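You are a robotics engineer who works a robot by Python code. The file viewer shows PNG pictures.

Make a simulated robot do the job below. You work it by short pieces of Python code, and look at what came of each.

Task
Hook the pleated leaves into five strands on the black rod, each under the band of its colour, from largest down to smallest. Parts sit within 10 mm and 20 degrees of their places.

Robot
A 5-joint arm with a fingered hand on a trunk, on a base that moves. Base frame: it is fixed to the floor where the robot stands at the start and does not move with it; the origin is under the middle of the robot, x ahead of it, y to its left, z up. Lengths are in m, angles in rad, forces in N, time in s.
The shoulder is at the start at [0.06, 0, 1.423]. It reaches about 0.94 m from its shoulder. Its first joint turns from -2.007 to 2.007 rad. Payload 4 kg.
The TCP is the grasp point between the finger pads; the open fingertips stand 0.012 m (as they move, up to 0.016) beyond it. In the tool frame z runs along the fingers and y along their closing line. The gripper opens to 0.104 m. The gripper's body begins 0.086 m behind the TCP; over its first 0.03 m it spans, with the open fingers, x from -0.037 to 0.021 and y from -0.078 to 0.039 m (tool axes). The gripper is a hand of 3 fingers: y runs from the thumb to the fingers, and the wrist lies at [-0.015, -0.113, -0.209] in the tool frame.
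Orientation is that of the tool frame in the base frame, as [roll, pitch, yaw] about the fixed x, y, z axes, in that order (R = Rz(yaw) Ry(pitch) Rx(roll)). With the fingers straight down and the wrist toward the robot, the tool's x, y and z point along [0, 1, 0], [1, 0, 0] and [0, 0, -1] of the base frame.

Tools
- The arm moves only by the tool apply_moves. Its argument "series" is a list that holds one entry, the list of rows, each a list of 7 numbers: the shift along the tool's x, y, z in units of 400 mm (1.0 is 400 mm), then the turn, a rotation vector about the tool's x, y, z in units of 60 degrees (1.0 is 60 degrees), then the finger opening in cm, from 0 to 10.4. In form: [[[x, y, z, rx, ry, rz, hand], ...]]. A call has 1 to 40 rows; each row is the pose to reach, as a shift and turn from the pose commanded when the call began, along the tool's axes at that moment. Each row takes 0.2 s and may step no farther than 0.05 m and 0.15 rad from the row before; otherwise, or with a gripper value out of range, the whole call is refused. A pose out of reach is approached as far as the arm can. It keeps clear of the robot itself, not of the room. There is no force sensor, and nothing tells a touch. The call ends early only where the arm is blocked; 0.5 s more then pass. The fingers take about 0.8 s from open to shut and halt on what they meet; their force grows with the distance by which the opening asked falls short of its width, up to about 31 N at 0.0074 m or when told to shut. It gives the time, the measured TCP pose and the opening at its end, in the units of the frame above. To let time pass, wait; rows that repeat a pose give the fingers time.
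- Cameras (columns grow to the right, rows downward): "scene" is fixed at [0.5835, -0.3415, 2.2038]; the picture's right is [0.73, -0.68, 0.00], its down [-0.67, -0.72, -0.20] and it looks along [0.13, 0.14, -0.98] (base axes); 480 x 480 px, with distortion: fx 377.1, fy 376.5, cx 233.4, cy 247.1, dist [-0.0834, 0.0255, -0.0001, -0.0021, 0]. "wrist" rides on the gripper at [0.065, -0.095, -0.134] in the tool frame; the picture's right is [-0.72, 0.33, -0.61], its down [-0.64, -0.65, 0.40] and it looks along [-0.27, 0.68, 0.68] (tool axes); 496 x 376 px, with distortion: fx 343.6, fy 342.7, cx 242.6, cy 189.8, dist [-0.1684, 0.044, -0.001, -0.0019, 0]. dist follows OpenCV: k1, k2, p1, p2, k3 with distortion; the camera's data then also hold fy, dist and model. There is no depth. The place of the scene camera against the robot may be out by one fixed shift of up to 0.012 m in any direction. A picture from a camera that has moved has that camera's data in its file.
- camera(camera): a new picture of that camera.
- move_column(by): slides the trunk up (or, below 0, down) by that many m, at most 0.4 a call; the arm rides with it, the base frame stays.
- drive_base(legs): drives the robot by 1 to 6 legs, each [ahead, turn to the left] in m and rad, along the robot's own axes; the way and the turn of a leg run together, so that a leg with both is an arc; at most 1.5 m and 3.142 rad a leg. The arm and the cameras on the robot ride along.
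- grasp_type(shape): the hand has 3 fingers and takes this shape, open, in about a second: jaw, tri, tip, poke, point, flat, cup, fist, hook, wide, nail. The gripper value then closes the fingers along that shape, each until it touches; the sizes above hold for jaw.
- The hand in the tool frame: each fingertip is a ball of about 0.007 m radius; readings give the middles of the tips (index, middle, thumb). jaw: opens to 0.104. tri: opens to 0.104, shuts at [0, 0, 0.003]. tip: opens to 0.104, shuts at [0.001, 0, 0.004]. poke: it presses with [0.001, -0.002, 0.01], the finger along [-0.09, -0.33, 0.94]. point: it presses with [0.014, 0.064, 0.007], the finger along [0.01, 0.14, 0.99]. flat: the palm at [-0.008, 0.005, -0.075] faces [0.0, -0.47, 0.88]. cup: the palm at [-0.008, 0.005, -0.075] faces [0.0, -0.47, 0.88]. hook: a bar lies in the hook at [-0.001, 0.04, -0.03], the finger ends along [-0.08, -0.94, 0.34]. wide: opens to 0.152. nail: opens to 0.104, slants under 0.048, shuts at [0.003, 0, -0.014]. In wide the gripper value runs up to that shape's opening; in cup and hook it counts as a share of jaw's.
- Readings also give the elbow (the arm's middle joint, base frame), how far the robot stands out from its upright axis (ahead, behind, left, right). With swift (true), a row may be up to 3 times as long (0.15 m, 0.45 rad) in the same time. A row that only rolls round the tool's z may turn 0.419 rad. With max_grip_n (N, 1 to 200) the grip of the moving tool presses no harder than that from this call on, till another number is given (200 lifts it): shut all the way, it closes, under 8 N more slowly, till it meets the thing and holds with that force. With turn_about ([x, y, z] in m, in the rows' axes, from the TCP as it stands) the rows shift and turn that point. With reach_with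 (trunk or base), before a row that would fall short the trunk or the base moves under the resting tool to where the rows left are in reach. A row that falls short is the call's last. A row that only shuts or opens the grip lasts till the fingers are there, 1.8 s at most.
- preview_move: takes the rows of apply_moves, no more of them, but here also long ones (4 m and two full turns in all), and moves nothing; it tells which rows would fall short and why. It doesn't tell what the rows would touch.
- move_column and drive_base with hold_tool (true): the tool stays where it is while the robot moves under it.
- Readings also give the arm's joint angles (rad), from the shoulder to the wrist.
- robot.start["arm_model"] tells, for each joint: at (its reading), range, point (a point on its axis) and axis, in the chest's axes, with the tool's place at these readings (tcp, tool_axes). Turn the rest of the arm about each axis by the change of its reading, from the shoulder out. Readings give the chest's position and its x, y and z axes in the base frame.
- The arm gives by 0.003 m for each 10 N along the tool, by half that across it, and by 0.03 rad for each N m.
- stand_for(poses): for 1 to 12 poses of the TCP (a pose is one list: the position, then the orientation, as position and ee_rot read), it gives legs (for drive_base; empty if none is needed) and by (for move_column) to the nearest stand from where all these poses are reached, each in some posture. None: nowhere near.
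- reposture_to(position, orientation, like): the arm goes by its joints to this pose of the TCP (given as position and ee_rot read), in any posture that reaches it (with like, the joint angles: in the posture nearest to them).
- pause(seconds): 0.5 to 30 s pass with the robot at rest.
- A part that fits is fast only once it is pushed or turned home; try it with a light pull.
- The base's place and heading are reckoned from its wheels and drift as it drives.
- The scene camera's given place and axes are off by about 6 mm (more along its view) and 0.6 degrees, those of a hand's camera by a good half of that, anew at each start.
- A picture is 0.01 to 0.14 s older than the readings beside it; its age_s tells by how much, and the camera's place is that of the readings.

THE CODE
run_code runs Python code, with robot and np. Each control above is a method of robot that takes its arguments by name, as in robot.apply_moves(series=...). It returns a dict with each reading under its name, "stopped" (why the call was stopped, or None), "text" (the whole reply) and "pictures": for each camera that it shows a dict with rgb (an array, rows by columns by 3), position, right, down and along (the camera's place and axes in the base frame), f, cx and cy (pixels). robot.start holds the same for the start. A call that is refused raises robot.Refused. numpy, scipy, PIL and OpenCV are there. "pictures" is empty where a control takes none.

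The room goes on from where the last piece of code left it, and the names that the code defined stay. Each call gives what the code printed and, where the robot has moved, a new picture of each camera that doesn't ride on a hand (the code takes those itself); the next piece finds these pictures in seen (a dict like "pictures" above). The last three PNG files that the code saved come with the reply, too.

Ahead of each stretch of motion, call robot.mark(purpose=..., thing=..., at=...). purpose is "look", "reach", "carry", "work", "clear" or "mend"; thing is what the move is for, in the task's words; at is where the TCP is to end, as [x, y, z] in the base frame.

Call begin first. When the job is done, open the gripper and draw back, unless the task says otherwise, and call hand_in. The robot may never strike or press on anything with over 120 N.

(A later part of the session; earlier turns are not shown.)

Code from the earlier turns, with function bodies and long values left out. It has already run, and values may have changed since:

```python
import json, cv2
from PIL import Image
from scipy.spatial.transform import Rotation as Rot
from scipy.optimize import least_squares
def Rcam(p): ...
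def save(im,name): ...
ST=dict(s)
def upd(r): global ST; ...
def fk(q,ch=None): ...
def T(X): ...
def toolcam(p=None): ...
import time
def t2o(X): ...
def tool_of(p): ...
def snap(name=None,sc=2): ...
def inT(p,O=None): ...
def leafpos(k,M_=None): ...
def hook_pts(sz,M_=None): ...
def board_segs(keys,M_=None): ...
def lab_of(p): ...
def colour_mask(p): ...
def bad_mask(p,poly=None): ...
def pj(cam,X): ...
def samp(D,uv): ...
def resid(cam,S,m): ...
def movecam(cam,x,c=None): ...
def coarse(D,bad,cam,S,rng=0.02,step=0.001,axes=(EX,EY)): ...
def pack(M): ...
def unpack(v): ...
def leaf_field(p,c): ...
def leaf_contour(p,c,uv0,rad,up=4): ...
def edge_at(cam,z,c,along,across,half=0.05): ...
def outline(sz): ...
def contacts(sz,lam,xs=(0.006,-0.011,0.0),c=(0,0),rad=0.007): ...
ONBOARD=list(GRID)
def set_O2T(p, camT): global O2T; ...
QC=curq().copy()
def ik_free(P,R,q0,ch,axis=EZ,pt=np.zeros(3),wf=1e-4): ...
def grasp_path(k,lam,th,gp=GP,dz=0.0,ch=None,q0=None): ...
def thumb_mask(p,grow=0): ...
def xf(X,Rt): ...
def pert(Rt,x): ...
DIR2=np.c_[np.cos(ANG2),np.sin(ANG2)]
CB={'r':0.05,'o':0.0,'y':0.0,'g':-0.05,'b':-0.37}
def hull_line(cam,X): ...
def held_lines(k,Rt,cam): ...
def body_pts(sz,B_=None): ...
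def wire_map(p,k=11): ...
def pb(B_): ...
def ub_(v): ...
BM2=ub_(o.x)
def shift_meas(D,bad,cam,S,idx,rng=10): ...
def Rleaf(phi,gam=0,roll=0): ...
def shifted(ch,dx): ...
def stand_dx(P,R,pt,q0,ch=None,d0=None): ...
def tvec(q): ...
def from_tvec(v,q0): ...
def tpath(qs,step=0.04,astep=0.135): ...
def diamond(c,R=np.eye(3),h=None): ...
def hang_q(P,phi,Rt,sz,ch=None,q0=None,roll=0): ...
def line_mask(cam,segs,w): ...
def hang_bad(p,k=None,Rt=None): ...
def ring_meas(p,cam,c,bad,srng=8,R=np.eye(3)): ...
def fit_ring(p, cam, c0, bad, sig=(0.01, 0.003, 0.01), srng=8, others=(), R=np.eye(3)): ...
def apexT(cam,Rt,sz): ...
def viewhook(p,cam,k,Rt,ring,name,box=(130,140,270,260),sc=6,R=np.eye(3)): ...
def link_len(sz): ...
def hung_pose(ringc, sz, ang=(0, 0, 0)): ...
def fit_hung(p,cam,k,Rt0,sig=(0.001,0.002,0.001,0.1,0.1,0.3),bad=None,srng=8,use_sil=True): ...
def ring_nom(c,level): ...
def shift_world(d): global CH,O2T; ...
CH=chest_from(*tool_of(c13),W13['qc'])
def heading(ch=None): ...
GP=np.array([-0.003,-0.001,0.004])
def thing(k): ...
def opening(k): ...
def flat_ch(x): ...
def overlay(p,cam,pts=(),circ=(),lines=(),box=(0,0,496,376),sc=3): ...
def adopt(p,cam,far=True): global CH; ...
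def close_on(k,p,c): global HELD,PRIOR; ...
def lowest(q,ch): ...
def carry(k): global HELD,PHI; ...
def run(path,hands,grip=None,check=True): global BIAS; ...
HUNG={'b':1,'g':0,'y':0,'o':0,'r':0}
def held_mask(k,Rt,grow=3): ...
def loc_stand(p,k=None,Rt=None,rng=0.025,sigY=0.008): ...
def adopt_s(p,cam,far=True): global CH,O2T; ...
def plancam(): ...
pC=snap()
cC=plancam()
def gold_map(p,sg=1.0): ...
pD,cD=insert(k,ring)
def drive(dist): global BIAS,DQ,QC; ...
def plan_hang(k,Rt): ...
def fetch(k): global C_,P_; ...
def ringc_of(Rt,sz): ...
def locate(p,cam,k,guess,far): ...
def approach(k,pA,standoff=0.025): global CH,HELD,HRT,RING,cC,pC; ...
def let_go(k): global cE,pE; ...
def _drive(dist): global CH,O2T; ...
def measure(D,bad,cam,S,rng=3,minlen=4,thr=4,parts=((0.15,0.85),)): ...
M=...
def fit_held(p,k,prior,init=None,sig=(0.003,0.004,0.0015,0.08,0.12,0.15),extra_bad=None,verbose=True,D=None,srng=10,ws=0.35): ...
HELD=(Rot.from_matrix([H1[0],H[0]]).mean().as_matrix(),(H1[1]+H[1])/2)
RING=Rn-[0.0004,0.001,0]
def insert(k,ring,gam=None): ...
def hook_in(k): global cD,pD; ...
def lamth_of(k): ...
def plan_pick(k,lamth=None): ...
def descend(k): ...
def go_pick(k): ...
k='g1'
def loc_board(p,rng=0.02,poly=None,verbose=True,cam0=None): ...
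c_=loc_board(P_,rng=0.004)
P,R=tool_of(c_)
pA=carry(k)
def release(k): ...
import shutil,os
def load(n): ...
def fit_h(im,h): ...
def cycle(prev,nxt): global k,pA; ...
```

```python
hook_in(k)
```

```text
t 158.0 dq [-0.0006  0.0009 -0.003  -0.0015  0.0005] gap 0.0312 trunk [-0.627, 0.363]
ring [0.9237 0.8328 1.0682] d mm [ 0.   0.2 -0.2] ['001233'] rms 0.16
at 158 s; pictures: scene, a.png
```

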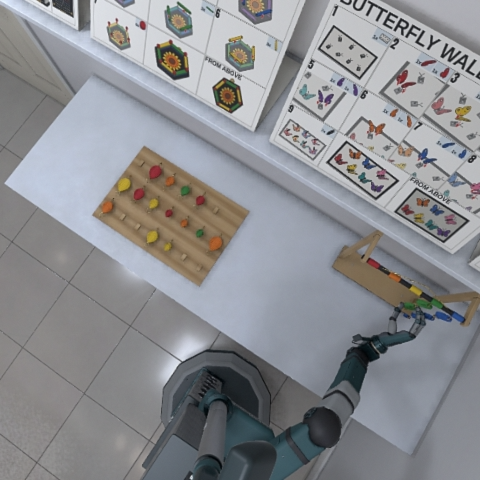

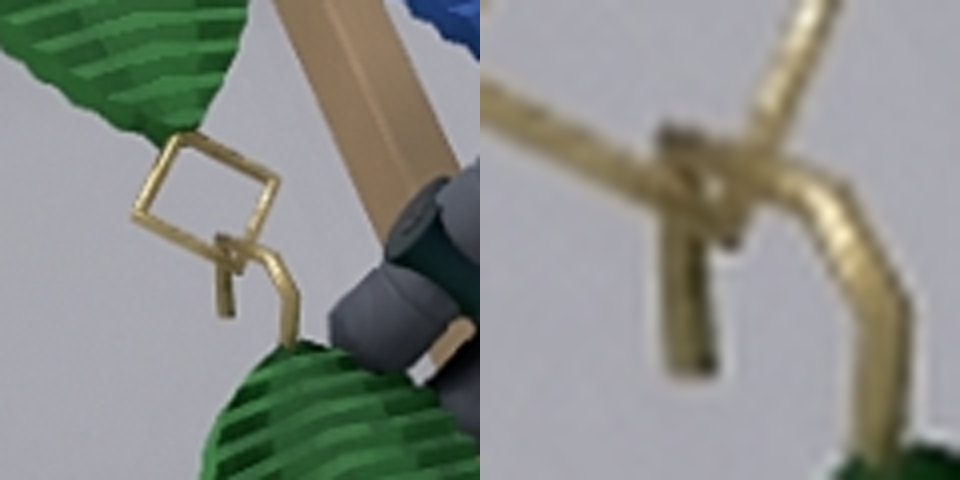

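```python
def lined_up(k):
    sz=int(k[1]);d=(apexT(cC,HELD,sz)-RING)*1000
    m=ring_meas(pC,cC,RING,hang_bad(pC,k,HELD)|held_mask(k,HELD),3);r=resid(cC,diamond(RING),m)
    tw=abs(np.degrees(Rot.from_matrix(HRT[0]).as_euler('ZYX')[0])) if HRT else 0
    return abs(d[0])<3.5 and -30<d[1]<-21 and 2<d[2]<8 and len(set(m[:,0]))>=3 and np.sqrt(np.mean(r**2))<0.45 and tw<14
def full(prev,nxt):
    if not cycle(prev,nxt): return False
    if not lined_up(nxt): print('CHECK LINE-UP');return False
    a=load('a.png');os.remove('a.png');hook_in(nxt);h_=load('a.png');os.remove('a.png')
    save(np.hstack([fit_h(a,400),fit_h(h_,400)]),'c.png');return True
print(full('g2','g3'))
```

```text
t 160.3 dq [ 0.0007 -0.0014 -0.0006  0.0035 -0.0014] gap 0.0541 trunk [-0.627, 0.363]
hung g2 sil 37 wires 001156677 rms 0.20 twist 1.5 side -0.6 tilt 2.9 apex d [-1.1  0.2 -0.3]
hangs True 1.1
t 163.1 dq [-0.0001 -0.0011  0.0012 -0.0012  0.0003] gap 0.0553 trunk [-0.627, 0.363]
t 168.1 drive -1.010 turn 0.000 chest [-0.3404  0.0734  1.1133] heading -0.32
loc: q 27.4 n 51 sil 4 rms 0.21 d [-0.0059 -0.0015  0.0002] [-0.16 -0.08  0.61]
chest [-0.339   0.0695  1.1151] heading 0.28
lam 45.9 elbow 0.70
t 169.9 dq [ 0.      0.0024 -0.0009  0.0017  0.0001] gap 0.0553 trunk [-0.627, 0.363]
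loc: q 3.6 n 19 sil 2 rms 0.30 d [-0.0008  0.001  -0.0012] [ 0.   -0.6  -0.25]
grasp error mm [ 1.5 -0.8 -1.7]
t 171.2 dq [ 0.      0.0024 -0.0029  0.0027  0.0001] gap 0.0254 trunk [-0.627, 0.363]
held g3: sil 24 rms 0.55 wires 00112233 rms 0.45 shift mm [ 1.5 -2.4  0.1] turn [-3.2 -0.6  7.8] apex [27.3 21.7 13.2]
tips in leaf frame [[10.2, 19.4, 1.4], [20.4, 6.6, -3.0], [-18.7, -9.1, -1.0]]
phi 18 stand 0.603 W 0.559 lowest 0.866 wrist 0.868 q [-1.18  1.35  1.24 -1.34  1.05]
t 174.2 dq [ 0.0006 -0.0016  0.0025  0.0059 -0.0026] gap 0.0254 trunk [-0.627, 0.363]
held g3: sil 24 rms 0.52 wires 00112233 rms 0.36 shift mm [-0.7 -1.   0.7] turn [ 1.8 -0.4  0.5] apex [27.7 20.3 11.3]
t 179.1 drive 0.946 turn 0.000 chest [0.596  0.0795 1.1123] heading -0.03
hung g2 sil 48 wires 001144556677 rms 0.25 twist 1.7 side -1.4 tilt 1.0 apex d [1.6 3.  2.5]
ring [0.9249 0.8335 0.9806] d mm [-0.1 -0.2  0.3] ['00112233'] rms 0.13
far: ring - nominal mm [1.5 1.5 0.9]
twist -1.5 lowest [0.883 0.889]
t 180.3 dq [-0.0014  0.0025 -0.0011 -0.0028 -0.0052] gap 0.0262 trunk [-0.627, 0.363]
hung g2 sil 48 wires 001144556677 rms 0.30 twist 1.4 side -1.0 tilt 1.8 apex d [-1.   2.2  0.1]
ring [0.9241 0.8324 0.9812] d mm [0.3 0.7 0.4] ['00112233'] rms 0.15
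held g3: sil 25 rms 0.48 wires 0011223 rms 0.37 shift mm [-0.2 -0.4  0.6] turn [ 0.2  1.8 -0.7] apex [27.5 20.3 10.5]
apex-ring mm [ -0.5 -26.2   4.3]
t 182.0 dq [-0.0005  0.0022 -0.002  -0.0014  0.0002] gap 0.0262 trunk [-0.627, 0.363]
ring [0.9236 0.8327 0.981 ] d mm [-0.5  0.3 -0.1] ['001233'] rms 0.15
True
at 182 s; pictures: scene, b.png, c.png
```

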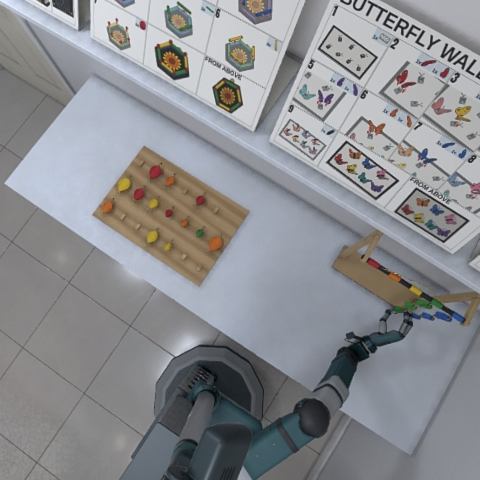

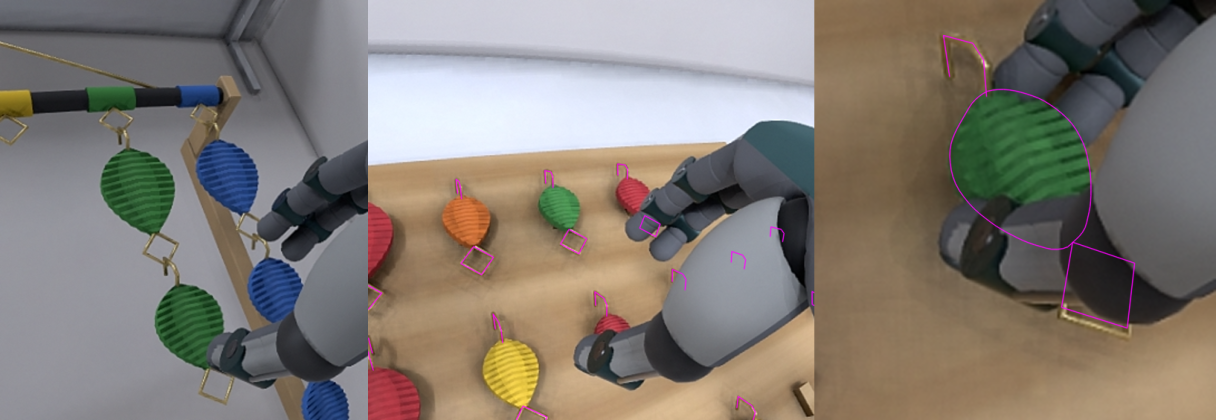

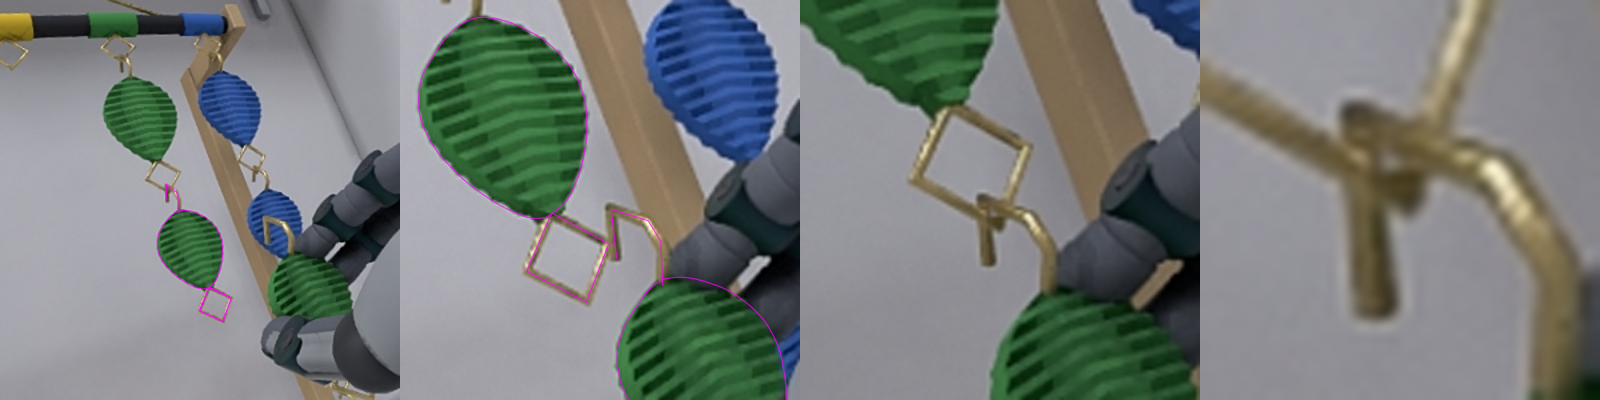

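```python
print(cycle('g3','g4'))
```

```text
t 184.4 dq [-0.0003 -0.0036  0.0047  0.0027 -0.0027] gap 0.0471 trunk [-0.627, 0.363]
hung g3 sil 44 wires 001144556677 rms 0.40 twist -2.0 side -1.7 tilt -3.9 apex d [-4.8 -5.2 -0.1]
hangs True 7.1
t 187.1 dq [-0.0007 -0.0009  0.003  -0.0036  0.0045] gap 0.049 trunk [-0.627, 0.363]
t 192.2 drive -0.941 turn 0.000 chest [-0.3344  0.0799  1.1144] heading -0.67
loc: q 21.4 n 41 sil 4 rms 0.22 d [-0.0062 -0.0058 -0.0004] [ 0.01 -0.11  0.95]
chest [-0.332   0.0675  1.1107] heading 0.43
lam 53.8 elbow 0.89
t 193.9 dq [-0.0007 -0.0023  0.003  -0.0004 -0.0019] gap 0.049 trunk [-0.627, 0.363]
loc: q 2.9 n 24 sil 3 rms 0.30 d [-0.0005  0.0002 -0.0006] [-0.06 -0.09 -0.15]
grasp error mm [-0.5 -1.   0.5]
t 195.2 dq [-0.0007 -0.0003  0.002  -0.0004 -0.0019] gap 0.0177 trunk [-0.627, 0.363]
held g4: sil 25 rms 0.60 wires 00112233 rms 0.46 shift mm [-0.1 -0.4  0.3] turn [-4.3  0.1  1.4] apex [26.2 20.5 13.3]
tips in leaf frame [[8.7, 16.4, 2.5], [16.9, 2.4, -1.1], [-16.7, -8.6, 1.2]]
phi 34 stand 0.583 W 0.546 lowest 0.831 wrist 0.872 q [-1.16  1.32  1.3  -1.08  0.93]
t 198.0 dq [ 0.0003 -0.002   0.0027 -0.0038  0.0009] gap 0.018 trunk [-0.627, 0.363]
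held g4: sil 25 rms 0.53 wires 00112233 rms 0.67 shift mm [-0.7  0.1  0.3] turn [-0.7  1.9 -1.9] apex [25.9 20.9 13.4]
t 202.7 drive 0.917 turn 0.000 chest [0.5894 0.0731 1.1133] heading -0.40
hung g3 sil 48 wires 001144556677 rms 0.32 twist 0.0 side -0.7 tilt -0.7 apex d [-1.2 -3.5  0.7]
ring [0.9259 0.8315 0.9032] d mm [0.8 2.1 0. ] ['00112233'] rms 0.06
far: ring - nominal mm [ 2.5 -0.5  0.7]
twist 0.1 lowest [0.841 0.879]
t 203.8 dq [ 0.001   0.0016 -0.0017 -0.0006 -0.0005] gap 0.0197 trunk [-0.627, 0.363]
hung g3 sil 48 wires 001144556677 rms 0.40 twist 0.5 side -1.0 tilt -0.7 apex d [-2.2 -2.3 -0.4]
ring [0.9241 0.8338 0.9028] d mm [ 1.7  3.2 -0. ] ['00112233'] rms 0.08
held g4: sil 25 rms 0.49 wires 00112233 rms 0.53 shift mm [ 0.1 -0.2  0.4] turn [-0.  -1.9  0.3] apex [25.9 20.8 13. ]
apex-ring mm [ -0.8 -27.3   5.5]
True
at 204 s; pictures: scene, b.png, a.png
```

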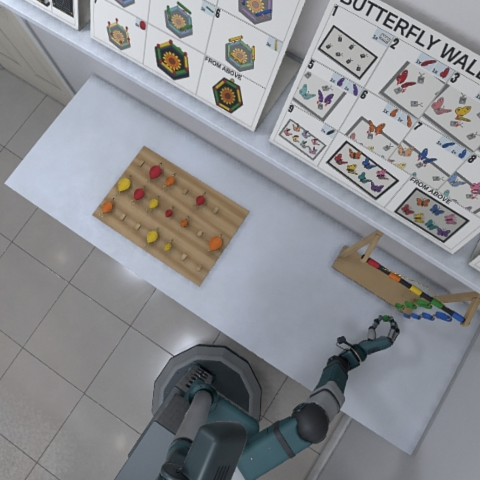

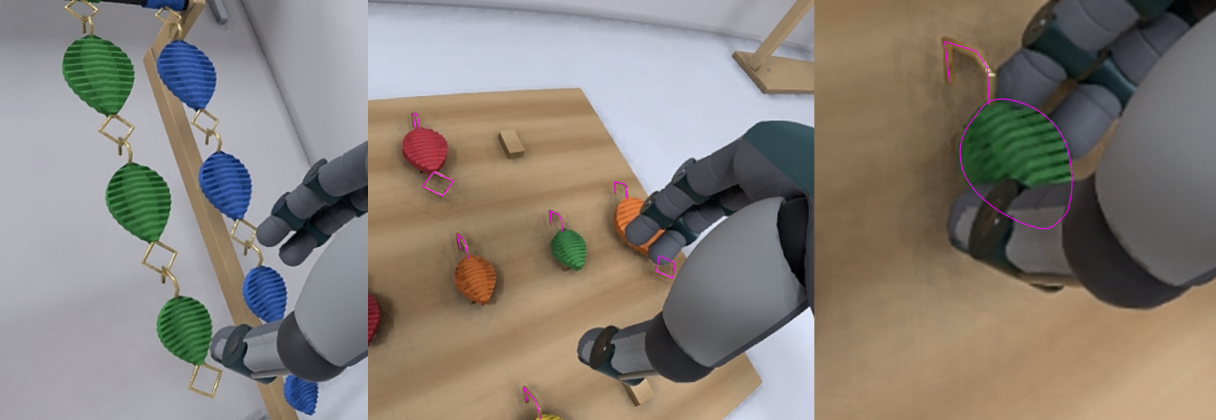

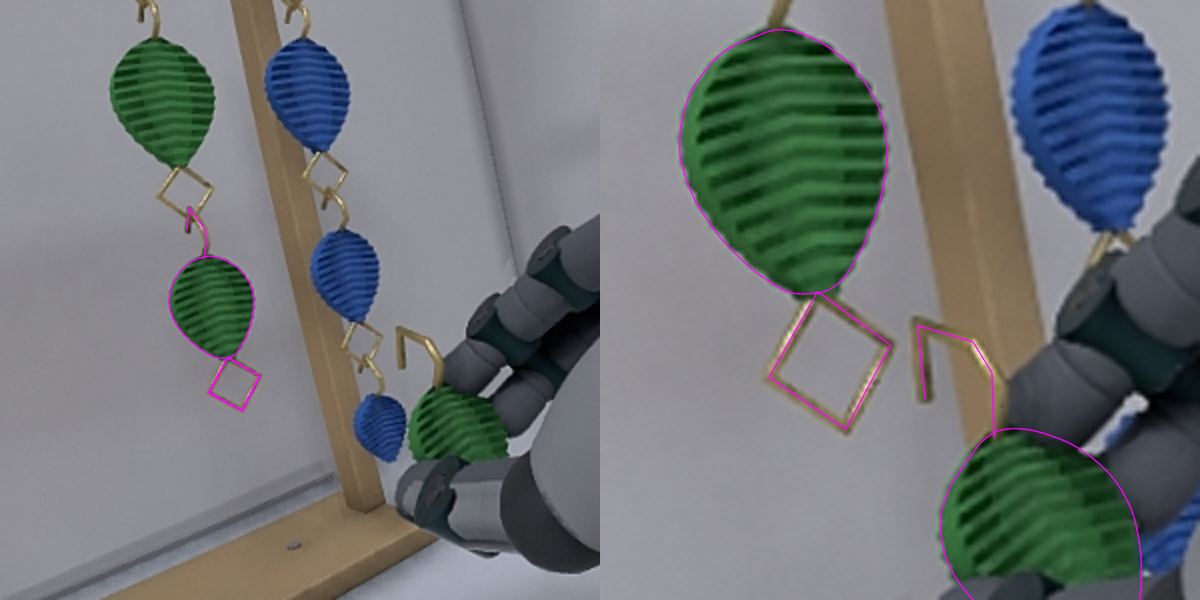

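```python
_insert=insert
def insert(k,ring): return _insert(k,ring-[0.0003,0.0005,0.0007] if k[1]=='4' else ring)
print(lined_up(k));hook_in(k)
```

```text
True
t 205.5 dq [-0.0001 -0.0001 -0.0008  0.0015 -0.0043] gap 0.0191 trunk [-0.627, 0.363]
ring [0.9198 0.8346 0.9028] d mm [-4.3  0.8  0. ] ['002233'] rms 0.26
at 205 s; pictures: scene, a.png
```

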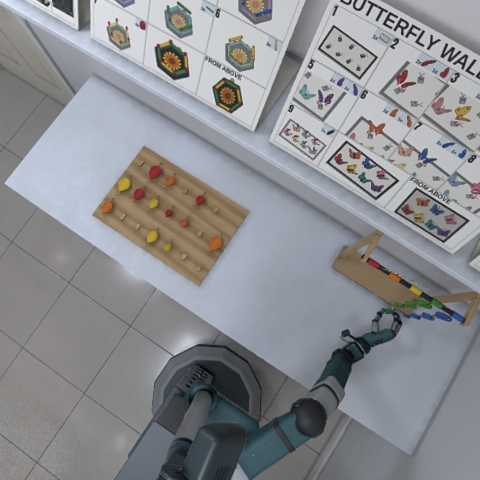

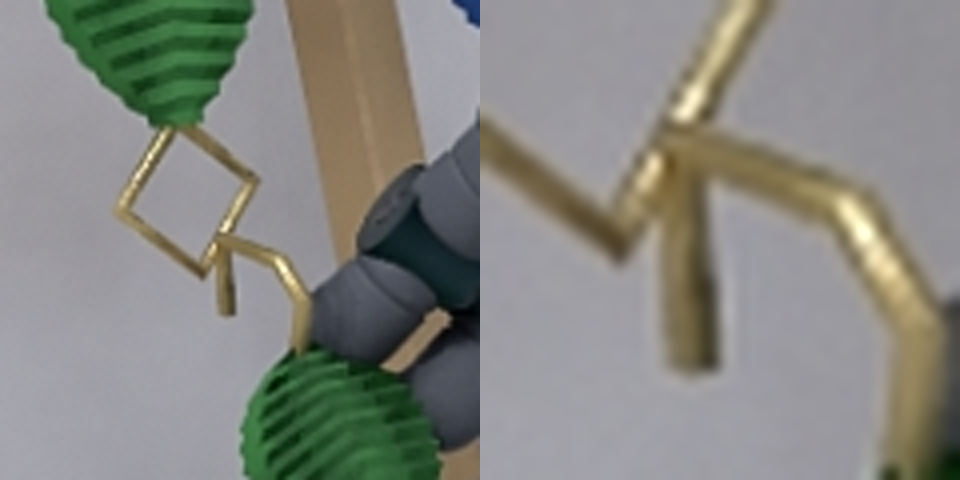

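```python
bad=hang_bad(pD,k,HELD)|held_mask(k,HELD)
Rt=fit_hung(pD,cD,'g3',HRT,sig=(0.005,0.008,0.003,0.15,0.15,0.5),bad=bad);rp=ringc_of(Rt,3);print('ring now - before',((rp-RING)*1000).round(1),'apex - ring now',((apexT(cD,HELD,4)-rp)*1000).round(1))
P,Rr=tool_of(cD)
o1=overlay(pD,cD,lines=held_lines('g3',Rt,cD)+[P+s_@Rr.T for s_ in held_lines(k,HELD,toolcam())],box=(130,70,280,280),sc=5)
o2=overlay(pC,cC,lines=held_lines('g3',HRT,cC)+[tool_of(cC)[0]+s_@tool_of(cC)[1].T for s_ in held_lines(k,HELD,toolcam())],box=(130,70,280,280),sc=5)
save(np.hstack([o1,o2]),'a.png')
print('reading - plan, C and D',(inT(pC)['position']-cC['position'])*1000,(inT(pD)['position']-cD['position'])*1000)
for p_,c_ in ((pC,cC),(pD,cD)):
    for kk in ('b2','b3'):
        R_=fit_hung(p_,c_,kk,hung_pose(ring_nom('b',int(kk[1])-1),int(kk[1])),sig=(0.005,0.001,0.005,0.03,0.03,0.2));print(R_[1])
```

```text
hung g3 sil 48 wires 00114456677 rms 0.43 twist 0.7 side -0.3 tilt -5.1 apex d [-1.   0.1 -0.5]
ring now - before [-3.7  2.3 -0.2] apex - ring now [ 3.4  0.5 -6.3]
reading - plan, C and D [ 0.3512 -1.3011 -0.0831] [-0.9441  0.6779  1.2339]
hung b2 sil 48 wires 0044556677 rms 0.19 twist 0.8 side 1.3 tilt -0.5 apex d [-2.9  0.7 -0.6]
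[0.988  0.8331 1.0142]
hung b3 sil 48 wires 0011477 rms 0.29 twist 0.1 side 2.0 tilt 0.8 apex d [-6.6 -0.5 -0.2]
[0.984  0.8309 0.9324]
hung b2 sil 25 wires 44556677 rms 0.24 twist -0.0 side 1.7 tilt -0.6 apex d [-0.7  0.7 -0.6]
[0.99   0.8332 1.0142]
hung b3 sil 48 wires 0011 rms 0.20 twist 0.7 side 1.1 tilt 0.1 apex d [-6.  -0.7 -0.5]
[0.9852 0.8312 0.932 ]
at 205 s; pictures: a.png
```

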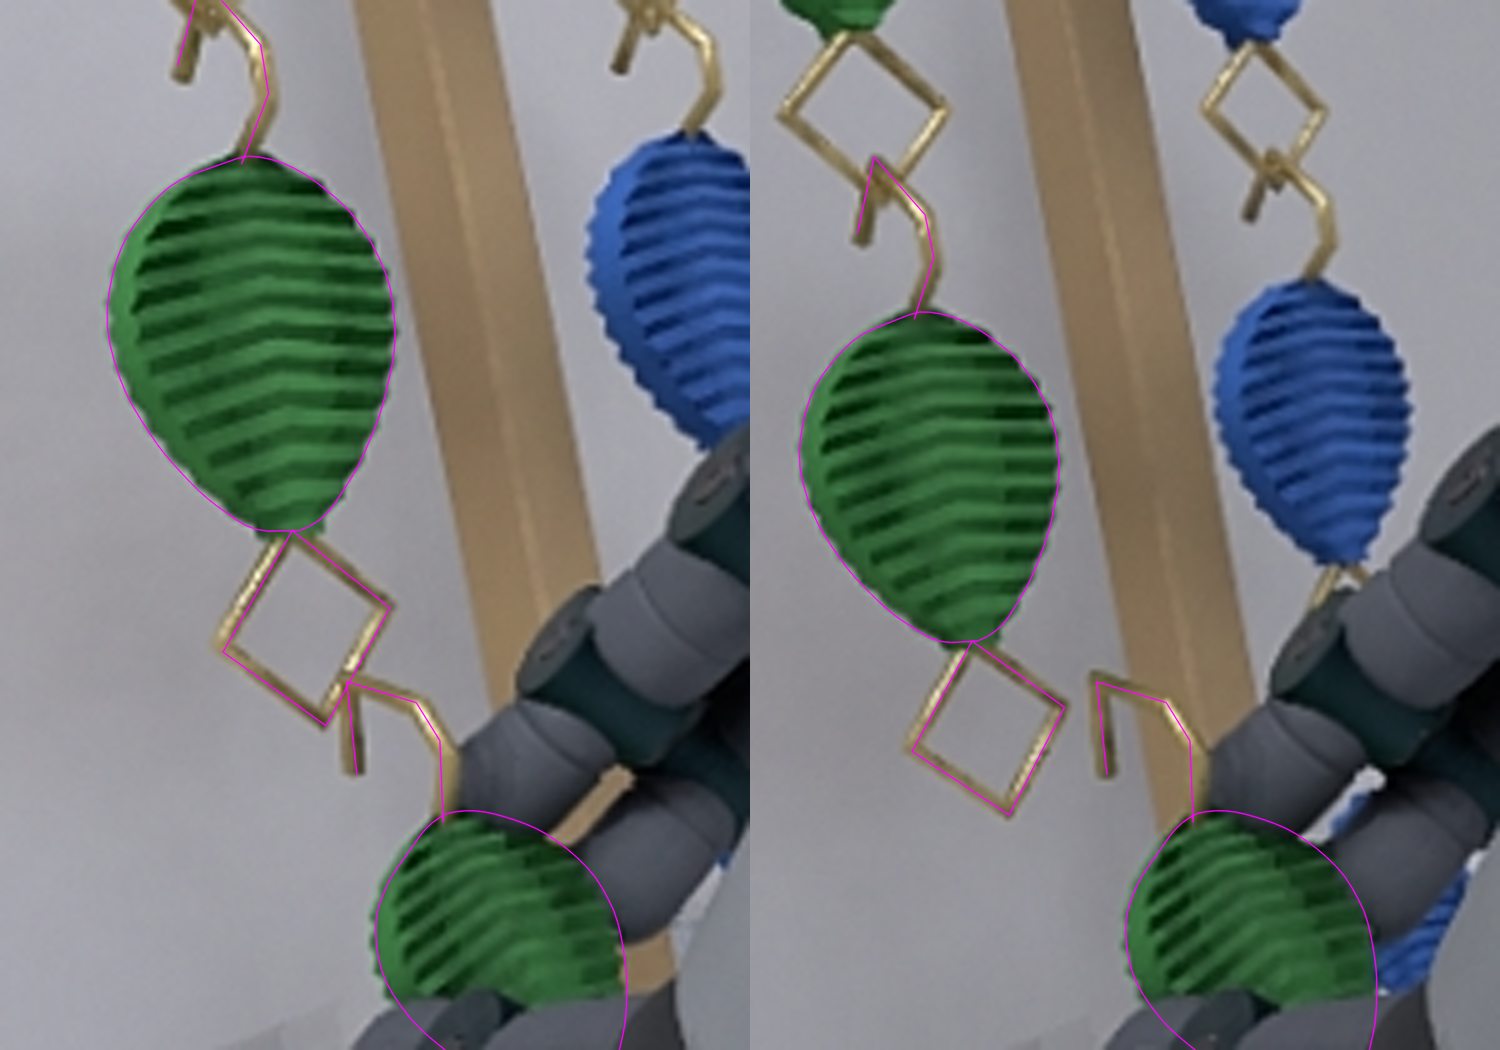

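```python
time.sleep(1.5);pD2=snap()
bad=hang_bad(pD2,k,HELD)|held_mask(k,HELD)
Rt=fit_hung(pD2,cD,'g3',HRT,sig=(0.005,0.008,0.003,0.15,0.15,0.5),bad=bad);rp=ringc_of(Rt,3);print('ring now - before',((rp-RING)*1000).round(1),'apex - ring now',((apexT(cD,HELD,4)-rp)*1000).round(1))
r_=fit_ring(pD2,cD,rp,bad,sig=(0.01,0.01,0.01),srng=4);print('ring only: apex - ring',((apexT(cD,HELD,4)-r_)*1000).round(1))
# whole picture A: all hanging leaves, free depth
cA=inT(pA)
for kk in ('g2','g3','b2','b3','b4'):
    R_=fit_hung(pA,cA,kk,hung_pose(ring_nom(kk[0],int(kk[1])-1),int(kk[1])),sig=(0.01,0.01,0.005,0.04,0.04,0.2),bad=hang_bad(pA,k,HELD));print(R_[1])
# hook alone
for ws in (0.35,0.1):
    H=fit_held(pC,k,PRIOR,init=HELD,srng=3,sig=(0.003,0.003,0.002,0.15,0.2,0.15),ws=ws,extra_bad=line_mask(cC,diamond(RING),5))
    print(((np.array(ST['fingertips'])-H[1])@H[0]*1000).round(1).tolist(),((apexT(cC,H,4)-RING)*1000).round(1))
C=leaf_contour(pC,'g',pj(toolcam(),HELD[1]),50)
o=overlay(pC,toolcam(),lines=held_lines(k,H,toolcam()),box=(185,195,275,290),sc=9)
cv2.polylines(o,[((C-[185,195]+.5)*9-.5).round().astype(np.int32)],True,(255,255,255),1);save(o,'a.png')
```

```text
hung g3 sil 48 wires 00114456677 rms 0.43 twist 0.6 side -0.3 tilt -5.2 apex d [-1.   0.1 -0.5]
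ring now - before [-3.7  2.3 -0.2] apex - ring now [ 3.4  0.4 -6.3]
ring [0.9221 0.8393 0.9028] d mm [1.7 3.2 0.2] ['0012233'] rms 0.23
ring only: apex - ring [ 1.7 -2.8 -6.5]
hung g2 sil 48 wires 001144556677 rms 0.24 twist -0.0 side -0.2 tilt 0.6 apex d [-0.3  2.1  0.1]
[0.9232 0.8336 1.0148]
hung g3 sil 48 wires 001144556677 rms 0.31 twist -0.3 side -1.2 tilt -1.8 apex d [-2.2 -4.2  0.6]
[0.9221 0.8292 0.9332]
hung b2 sil 48 wires 001144556677 rms 0.18 twist 0.4 side 1.2 tilt -0.3 apex d [-2.   2.1  0. ]
[0.989  0.8344 1.0147]
hung b3 sil 48 wires 001144556677 rms 0.30 twist 1.6 side 0.1 tilt -1.1 apex d [-6.5 -1.5  0.4]
[0.9855 0.8313 0.933 ]
hung b4 sil 43 wires 0011 rms 0.18 twist -0.1 side -0.6 tilt -0.6 apex d [-4.   5.   1.2]
[0.9884 0.8373 0.8601]
held g4: sil 25 rms 0.50 wires 00112233 rms 0.50 shift mm [-0.4 -0.5  0.4] turn [-3.2 -1.9  0.8] apex [26.2 20.6 12.5]
[[8.7, 16.2, 2.1], [18.1, 1.8, -0.7], [-16.6, -7.0, 2.1]] [ -1.1 -27.7   5.9]
held g4: sil 24 rms 0.96 wires 0112233 rms 0.25 shift mm [ 0.1 -0.9 -0.2] turn [ 0.4 -2.6  3. ] apex [26.8 19.6 11. ]
[[8.9, 16.4, 1.6], [17.7, 1.5, -0.4], [-17.3, -5.8, 3.4]] [ -2.1 -29.3   6.3]
at 205 s; pictures: a.png
```

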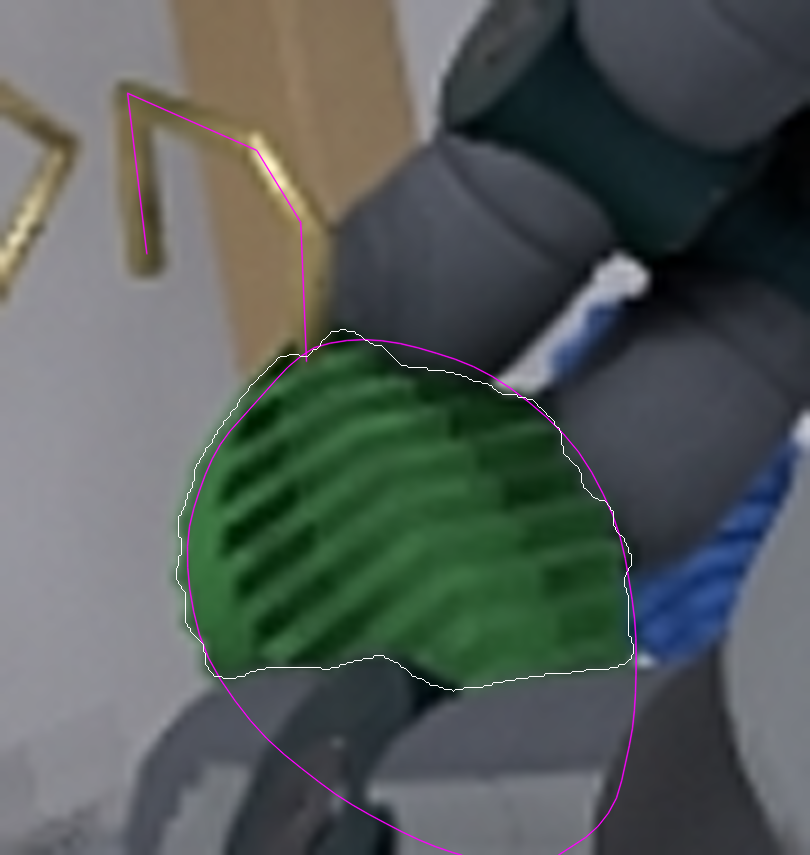

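```python
M['hl'][2]=0.0205;BM2['hl'][2]=0.0206;BM2['W'][2]=0.016
robot.mark(purpose='mend',thing=thing(k),at=t2o(RING-[0,0,0.04]).tolist())
qa,_=hang_q(RING+[0,-0.006,-0.006],PHI,HELD,4);qb,_=hang_q(RING+[0,-0.013,0.0],30,HELD,4)
PHI=26;qc,g=hang_q(RING+[0,-0.016,0.004],PHI,HELD,4)
qe,_=hang_q(RING+[0,0.003,-0.006],PHI,HELD,4);print('lowest at the end',np.round(lowest(qe,CH),3),'twist',g)
run([qa,qb,qc],1.5)
upd(robot.pause(seconds=2))
def close_look(k,n=2):
    global pC,cC,RING,HRT
    rs=[]
    for i in range(n):
        pC=snap();cC=plancam();bad=hang_bad(pC,k,HELD)|held_mask(k,HELD)
        r,HRT=locate(pC,cC,k,RING,False);rs.append(r)
        r_=fit_ring(pC,cC,r,bad,sig=(0.02,0.02,0.02),srng=3)
        time.sleep(0.25)
    print('moving by mm',((rs[-1]-rs[0])*1000).round(1),'from before',((rs[-1]-RING)*1000).round(1));RING=rs[-1]
    print('apex-ring mm',((apexT(cC,HELD,int(k[1]))-RING)*1000).round(1))
    viewhook(pC,cC,k,HELD,RING,'a.png',box=(150,170,260,260),sc=7)
close_look(k,3)
```

```text
lowest at the end [0.811 0.833] twist -0.5179878994986182
t 206.4 dq [ 0.0005 -0.0011  0.0004  0.0011 -0.0029] gap 0.0191 trunk [-0.627, 0.363]
hung g3 sil 48 wires 001144556677 rms 0.34 twist 0.9 side 1.3 tilt -2.7 apex d [-1.7  0.7 -0.1]
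ring [0.9214 0.8394 0.9031] d mm [0.7 1.5 0.4] ['00112233'] rms 0.24
ring [0.922  0.8406 0.9031] d mm [ 0.6  1.2 -0. ] ['00112233'] rms 0.24
hung g3 sil 48 wires 001144556677 rms 0.33 twist 0.8 side 1.3 tilt -2.8 apex d [-1.7  0.7 -0.1]
ring [0.9214 0.8393 0.9031] d mm [0.6 1.3 0.4] ['00112233'] rms 0.24
ring [0.9219 0.8404 0.9031] d mm [ 0.5  1.  -0. ] ['00112233'] rms 0.24
hung g3 sil 48 wires 001144556677 rms 0.34 twist 0.7 side 1.3 tilt -2.8 apex d [-1.6  0.9 -0.1]
ring [0.9215 0.8397 0.9031] d mm [0.7 1.6 0.4] ['00112233'] rms 0.22
ring [0.9221 0.8407 0.9031] d mm [ 0.5  1.  -0. ] ['00112233'] rms 0.22
moving by mm [ 0.2  0.3 -0. ] from before [-2.6  5.9  0.4]
apex-ring mm [  2.6 -21.9   3.6]
at 208 s; pictures: scene, a.png
```

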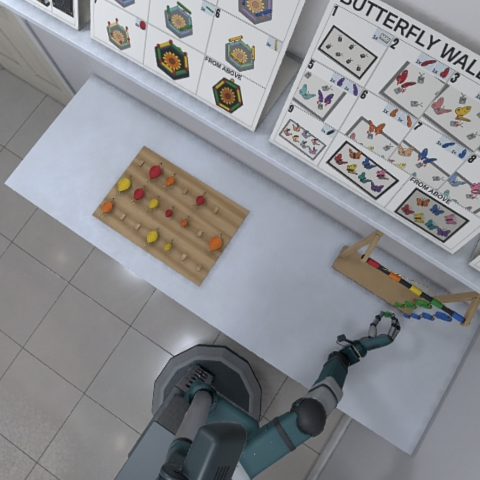

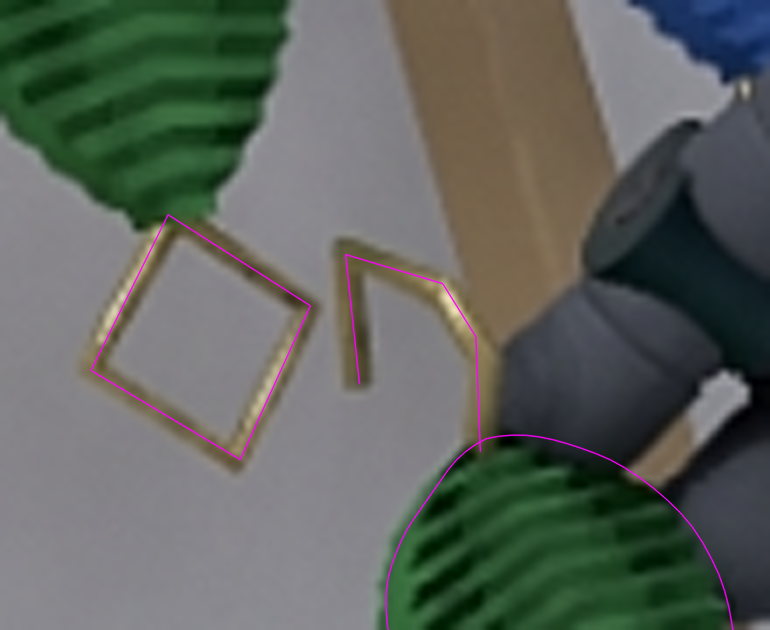

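```python
NOM=ring_nom('g',3)
q,_=hang_q(RING+[0,-0.0095,0.0059],PHI,HELD,4)
run([q],1.5)
close_look(k,1)
P,Rr=tool_of(cC)
print('tip - ring mm',((P+Rr@xf(hook_pts(4)[4],HELD)-RING)*1000).round(1))
```

```text
t 209.1 dq [ 0.0006 -0.0022  0.0054  0.0002 -0.0029] gap 0.0187 trunk [-0.627, 0.363]
hung g3 sil 48 wires 0011556677 rms 0.35 twist 0.5 side 1.6 tilt -2.5 apex d [ 1.5 -4.5 -0.8]
ring [0.9231 0.8423 0.9027] d mm [2.1 4.  0.3] ['112233'] rms 0.21
ring [0.9239 0.8438 0.9026] d mm [ 0.8  1.5 -0.1] ['112233'] rms 0.21
moving by mm [0. 0. 0.] from before [ 1.6  2.6 -0.4]
apex-ring mm [ -1.6 -12.1   6.3]
tip - ring mm [-1.6 -8.7 -4.4]
at 209 s; pictures: scene, a.png
```

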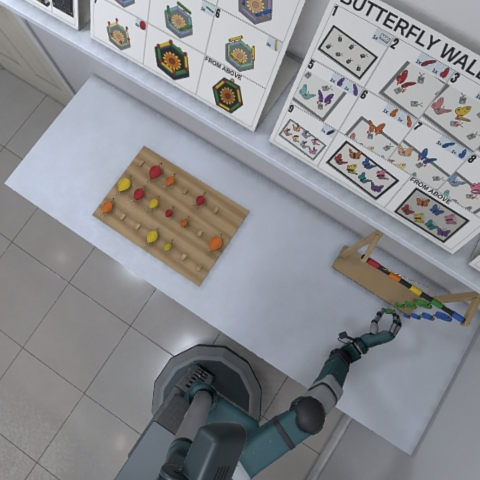

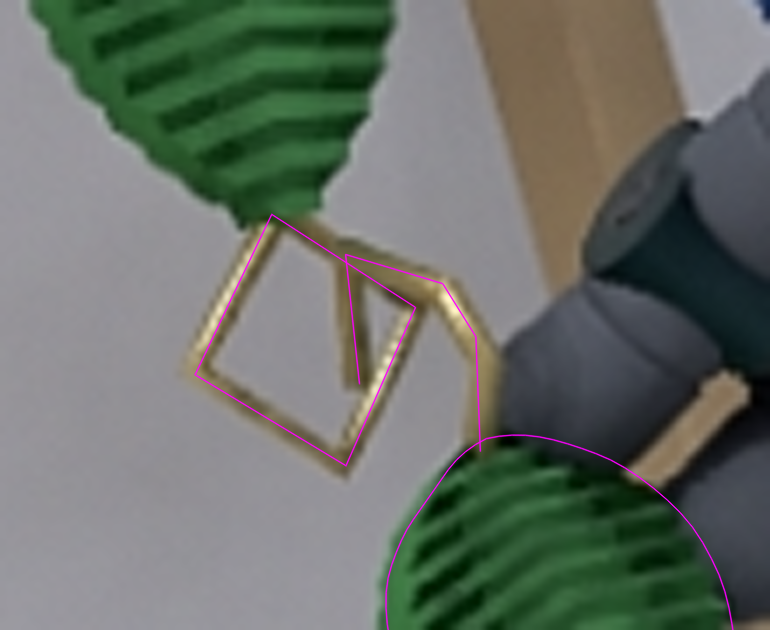

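```python
RING=np.array([0.9216,0.8396,0.9029])
robot.mark(purpose='carry',thing=thing(k),at=t2o(RING-[0,0,0.04]).tolist())
ins=[(-0.006,0.0059),(-0.003,0.0056),(0.0,0.0048),(0.0025,0.003),(0.004,-0.001),(0.003,-0.0055)]
run([hang_q(RING+[0,f_,v_],PHI,HELD,4)[0] for f_,v_ in ins],1.5)
def seat_view(k):
    global pD,cD
    pD=snap();cD=plancam()
    r_=fit_ring(pD,cD,RING,hang_bad(pD,k,HELD),sig=(0.003,0.0007,0.003),srng=5)
    u,v=pj(toolcam(),xf(hook_pts(int(k[1]))[3],HELD)).round().astype(int)
    a=cv2.resize(pD['rgb'][v-60:v+60,u-55:u+65],None,fx=4,fy=4,interpolation=cv2.INTER_CUBIC)
    b=cv2.resize(pD['rgb'][v-12:v+28,u-16:u+24],None,fx=12,fy=12,interpolation=cv2.INTER_LANCZOS4)
    save(np.hstack([a,b]),'a.png')
seat_view(k)
```

```text
t 210.8 dq [ 0.0015 -0.0015  0.0033  0.0005 -0.0049] gap 0.0201 trunk [-0.627, 0.363]
ring [0.9222 0.8394 0.9021] d mm [ 0.6 -0.2 -0.8] ['001233'] rms 0.16
at 211 s; pictures: scene, a.png
```

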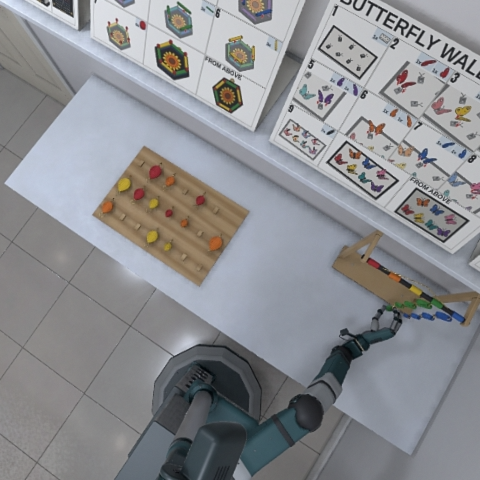

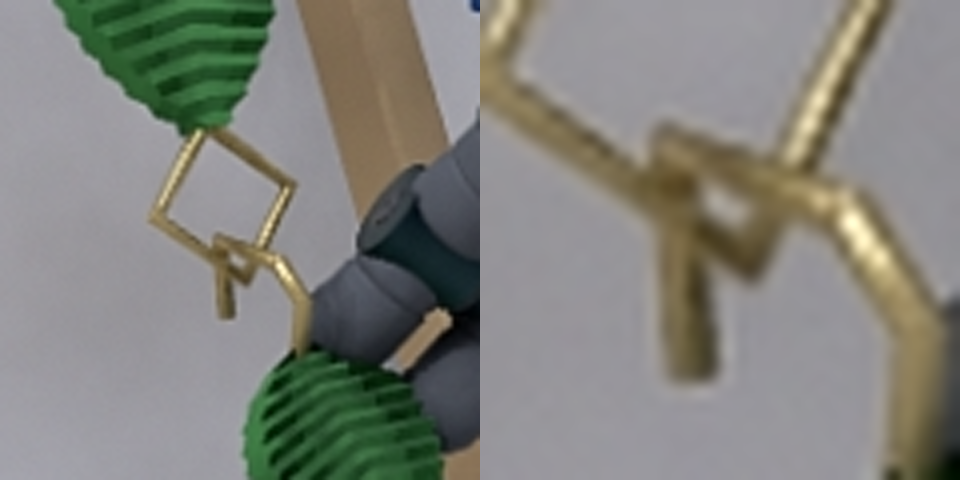

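```python
R0_=RING.copy()
run([hang_q(RING+d_,PHI,HELD,4)[0] for d_ in ([0.0008,-0.001,-0.0058],[0.002,-0.0045,-0.006],[0.0025,-0.0075,-0.006])],1.5)
RING=R0_+[0.002,-0.006,0]
seat_view(k)
Rt=fit_hung(pD,cD,'g3',hung_pose(RING+ring_nom('g',2)-ring_nom('g',3),3),sig=(0.005,0.008,0.003,0.15,0.15,0.5),bad=hang_bad(pD,k,HELD)|held_mask(k,HELD));print('moved mm',(ringc_of(Rt,3)-R0_)*1000)
```

```text
t 211.7 dq [ 0.0026 -0.0005 -0.0006  0.0015 -0.0029] gap 0.0201 trunk [-0.627, 0.363]
ring [0.9248 0.8326 0.9034] d mm [ 1.2 -1.   0.5] ['0012233'] rms 0.28
hung g3 sil 48 wires 00114456677 rms 0.31 twist 0.8 side 0.7 tilt 3.4 apex d [-2.2 -4.1 -0.5]
moved mm [ -0.9343 -14.3394  -0.4155]
at 212 s; pictures: scene, a.png
```

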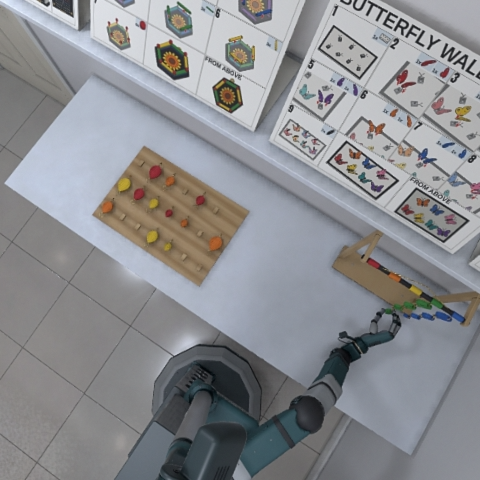

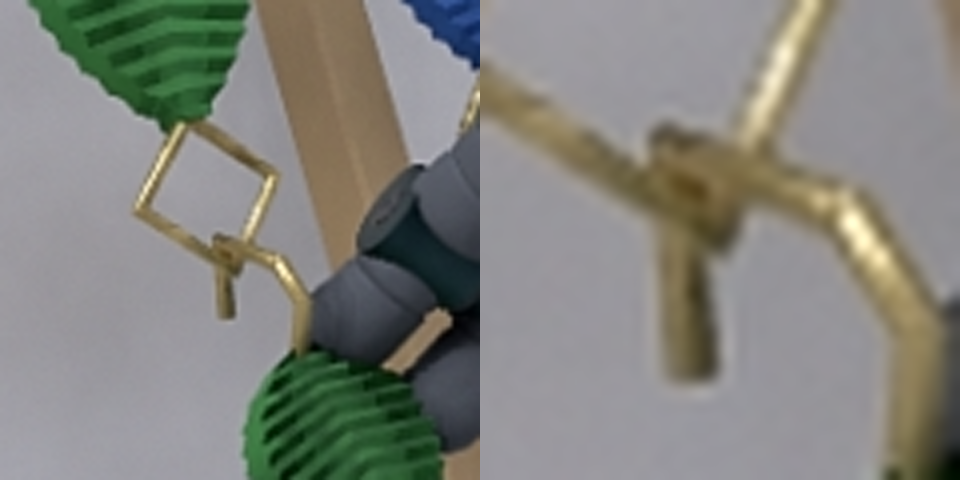

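```python
def insert(k,ring):
    sz=int(k[1]);ph=np.radians(PHI)
    drop=0.0083*np.cos(ph)+0.0081*np.sin(ph);ft=0.0081*np.cos(ph)-0.0083*np.sin(ph)
    v0=drop/2+0.0005;ex=0.004*np.sin(ph)
    ins=[(-0.016,v0),(-0.010,v0),(-ft+0.001,v0-0.0002),(0.001+ex/2,0.002+0.005*np.sin(ph)),(0.0025+ex,-0.002),(0.001+ex/2,-0.0058)]
    path=[hang_q(ring+[0,f_,v_],PHI,HELD,sz)[0] for f_,v_ in ins]
    run(path,1.5)
    return snap(),plancam()
def plan_hang(k,Rt):
    sz=int(k[1]);ring=ring_nom(k[0],sz-1);ap=xf(hook_pts(sz)[3],Rt)
    for phi in range(6,50,1):
        Rh=Rleaf(phi)@Rt[0].T;d,Wr=stand_dx(ring,Rh,ap,None,flat_ch(0.0));ch=flat_ch(d)
        q,e,g=ik_free(ring+[0,0,-0.007],Rh,[-1.1,1.2,1.0,-1.0,1.2],ch,pt=ap);lo,wz=lowest(q,ch)
        if e<1e-4 and lo>0.810 and wz>(0.835 if sz==4 else 0.845): break
    qc,e,g=ik_free(ring+[0.0,-0.10,max(-0.01,0.845-lo,0.885-wz)],Rh,q,ch,pt=ap)
    print('phi',phi,'stand %.3f'%d,'W %.3f'%Wr,'lowest %.3f wrist %.3f'%(lo,wz),'q',q.round(2))
    return phi,d,qc
print(full('g4','y1'))
```

```text
t 214.2 dq [ 0.0022 -0.0022  0.0005  0.003   0.0001] gap 0.0418 trunk [-0.627, 0.363]
hung g4 sil 48 wires 0011 rms 0.21 twist 3.5 side 1.1 tilt -0.8 apex d [-4.9 -5.   1.3]
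hangs True 7.1
t 216.6 dq [ 0.0012  0.0008  0.003  -0.0058  0.0001] gap 0.0686 trunk [-0.627, 0.363]
t 222.3 drive -1.157 turn 0.005 chest [-0.5659  0.074   1.1138] heading -0.71
loc: q 14.3 n 43 sil 2 rms 0.15 d [-0.0025  0.0019  0.0011] [-0.09  0.13  0.67]
chest [-0.5621  0.0726  1.1153] heading 0.01
lam 49.2 elbow 1.38
t 224.1 dq [ 0.0007  0.0031 -0.0029 -0.0007  0.0032] gap 0.0686 trunk [-0.627, 0.363]
loc: q 2.1 n 27 sil 3 rms 0.19 d [-0.0009 -0.0001  0.0017] [-0.3  -0.   -0.15]
grasp error mm [ 0.5  0.3 -0.2]
t 225.2 dq [ 0.0007  0.0021 -0.0009 -0.0007  0.0032] gap 0.0403 trunk [-0.627, 0.363]
held y1: sil 25 rms 0.27 wires 00112233566 rms 0.11 shift mm [-1.  -1.1  0.6] turn [-1.   0.3  2.6] apex [34.9 27.8 14.3]
tips in leaf frame [[18.0, 25.1, 1.5], [26.9, 11.3, -2.7], [-23.7, -14.7, 0.5]]
phi 6 stand 0.518 W 0.585 lowest 1.004 wrist 1.004 q [-1.17  1.09  1.32 -1.31  1.08]
t 228.7 dq [-0.0003  0.0008 -0.0009 -0.0008 -0.0002] gap 0.0375 trunk [-0.627, 0.363]
held y1: sil 26 rms 0.37 wires 00112233566 rms 0.10 shift mm [-0.5 -0.  -0.8] turn [ 1.6 -0.7  0.3] apex [35.4 27.2 13.9]
t 234.1 drive 1.081 turn 0.006 chest [0.5179 0.0805 1.1132] heading -0.22
ring [0.8579 0.8368 1.1637] d mm [1.1 4.8 1.7] ['00112233', '00112233'] rms 0.12
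far: ring - nominal mm [3.1 4.8 0.7]
twist -1.5 lowest [1.023 1.023]
t 235.2 dq [ 0.0003  0.     -0.0013 -0.0013  0.0004] gap 0.0396 trunk [-0.627, 0.363]
ring [0.856  0.8308 1.1636] d mm [ 1.2 -1.2 -0. ] ['0112233', '00112233'] rms 0.11
held y1: sil 26 rms 0.38 wires 0011233566 rms 0.75 shift mm [ 0.3 -0.5  0.5] turn [0.1 0.1 1.6] apex [35.8 26.  13.3]
apex-ring mm [ -2.3 -24.5   4.6]
t 236.6 dq [-0.0012 -0.0005 -0.0011 -0.004  -0.0055] gap 0.0396 trunk [-0.627, 0.363]
ring [0.8564 0.8306 1.1633] d mm [ 0.4 -0.2 -0.3] ['001233'] rms 0.10
True
at 237 s; pictures: scene, b.png, c.png
```

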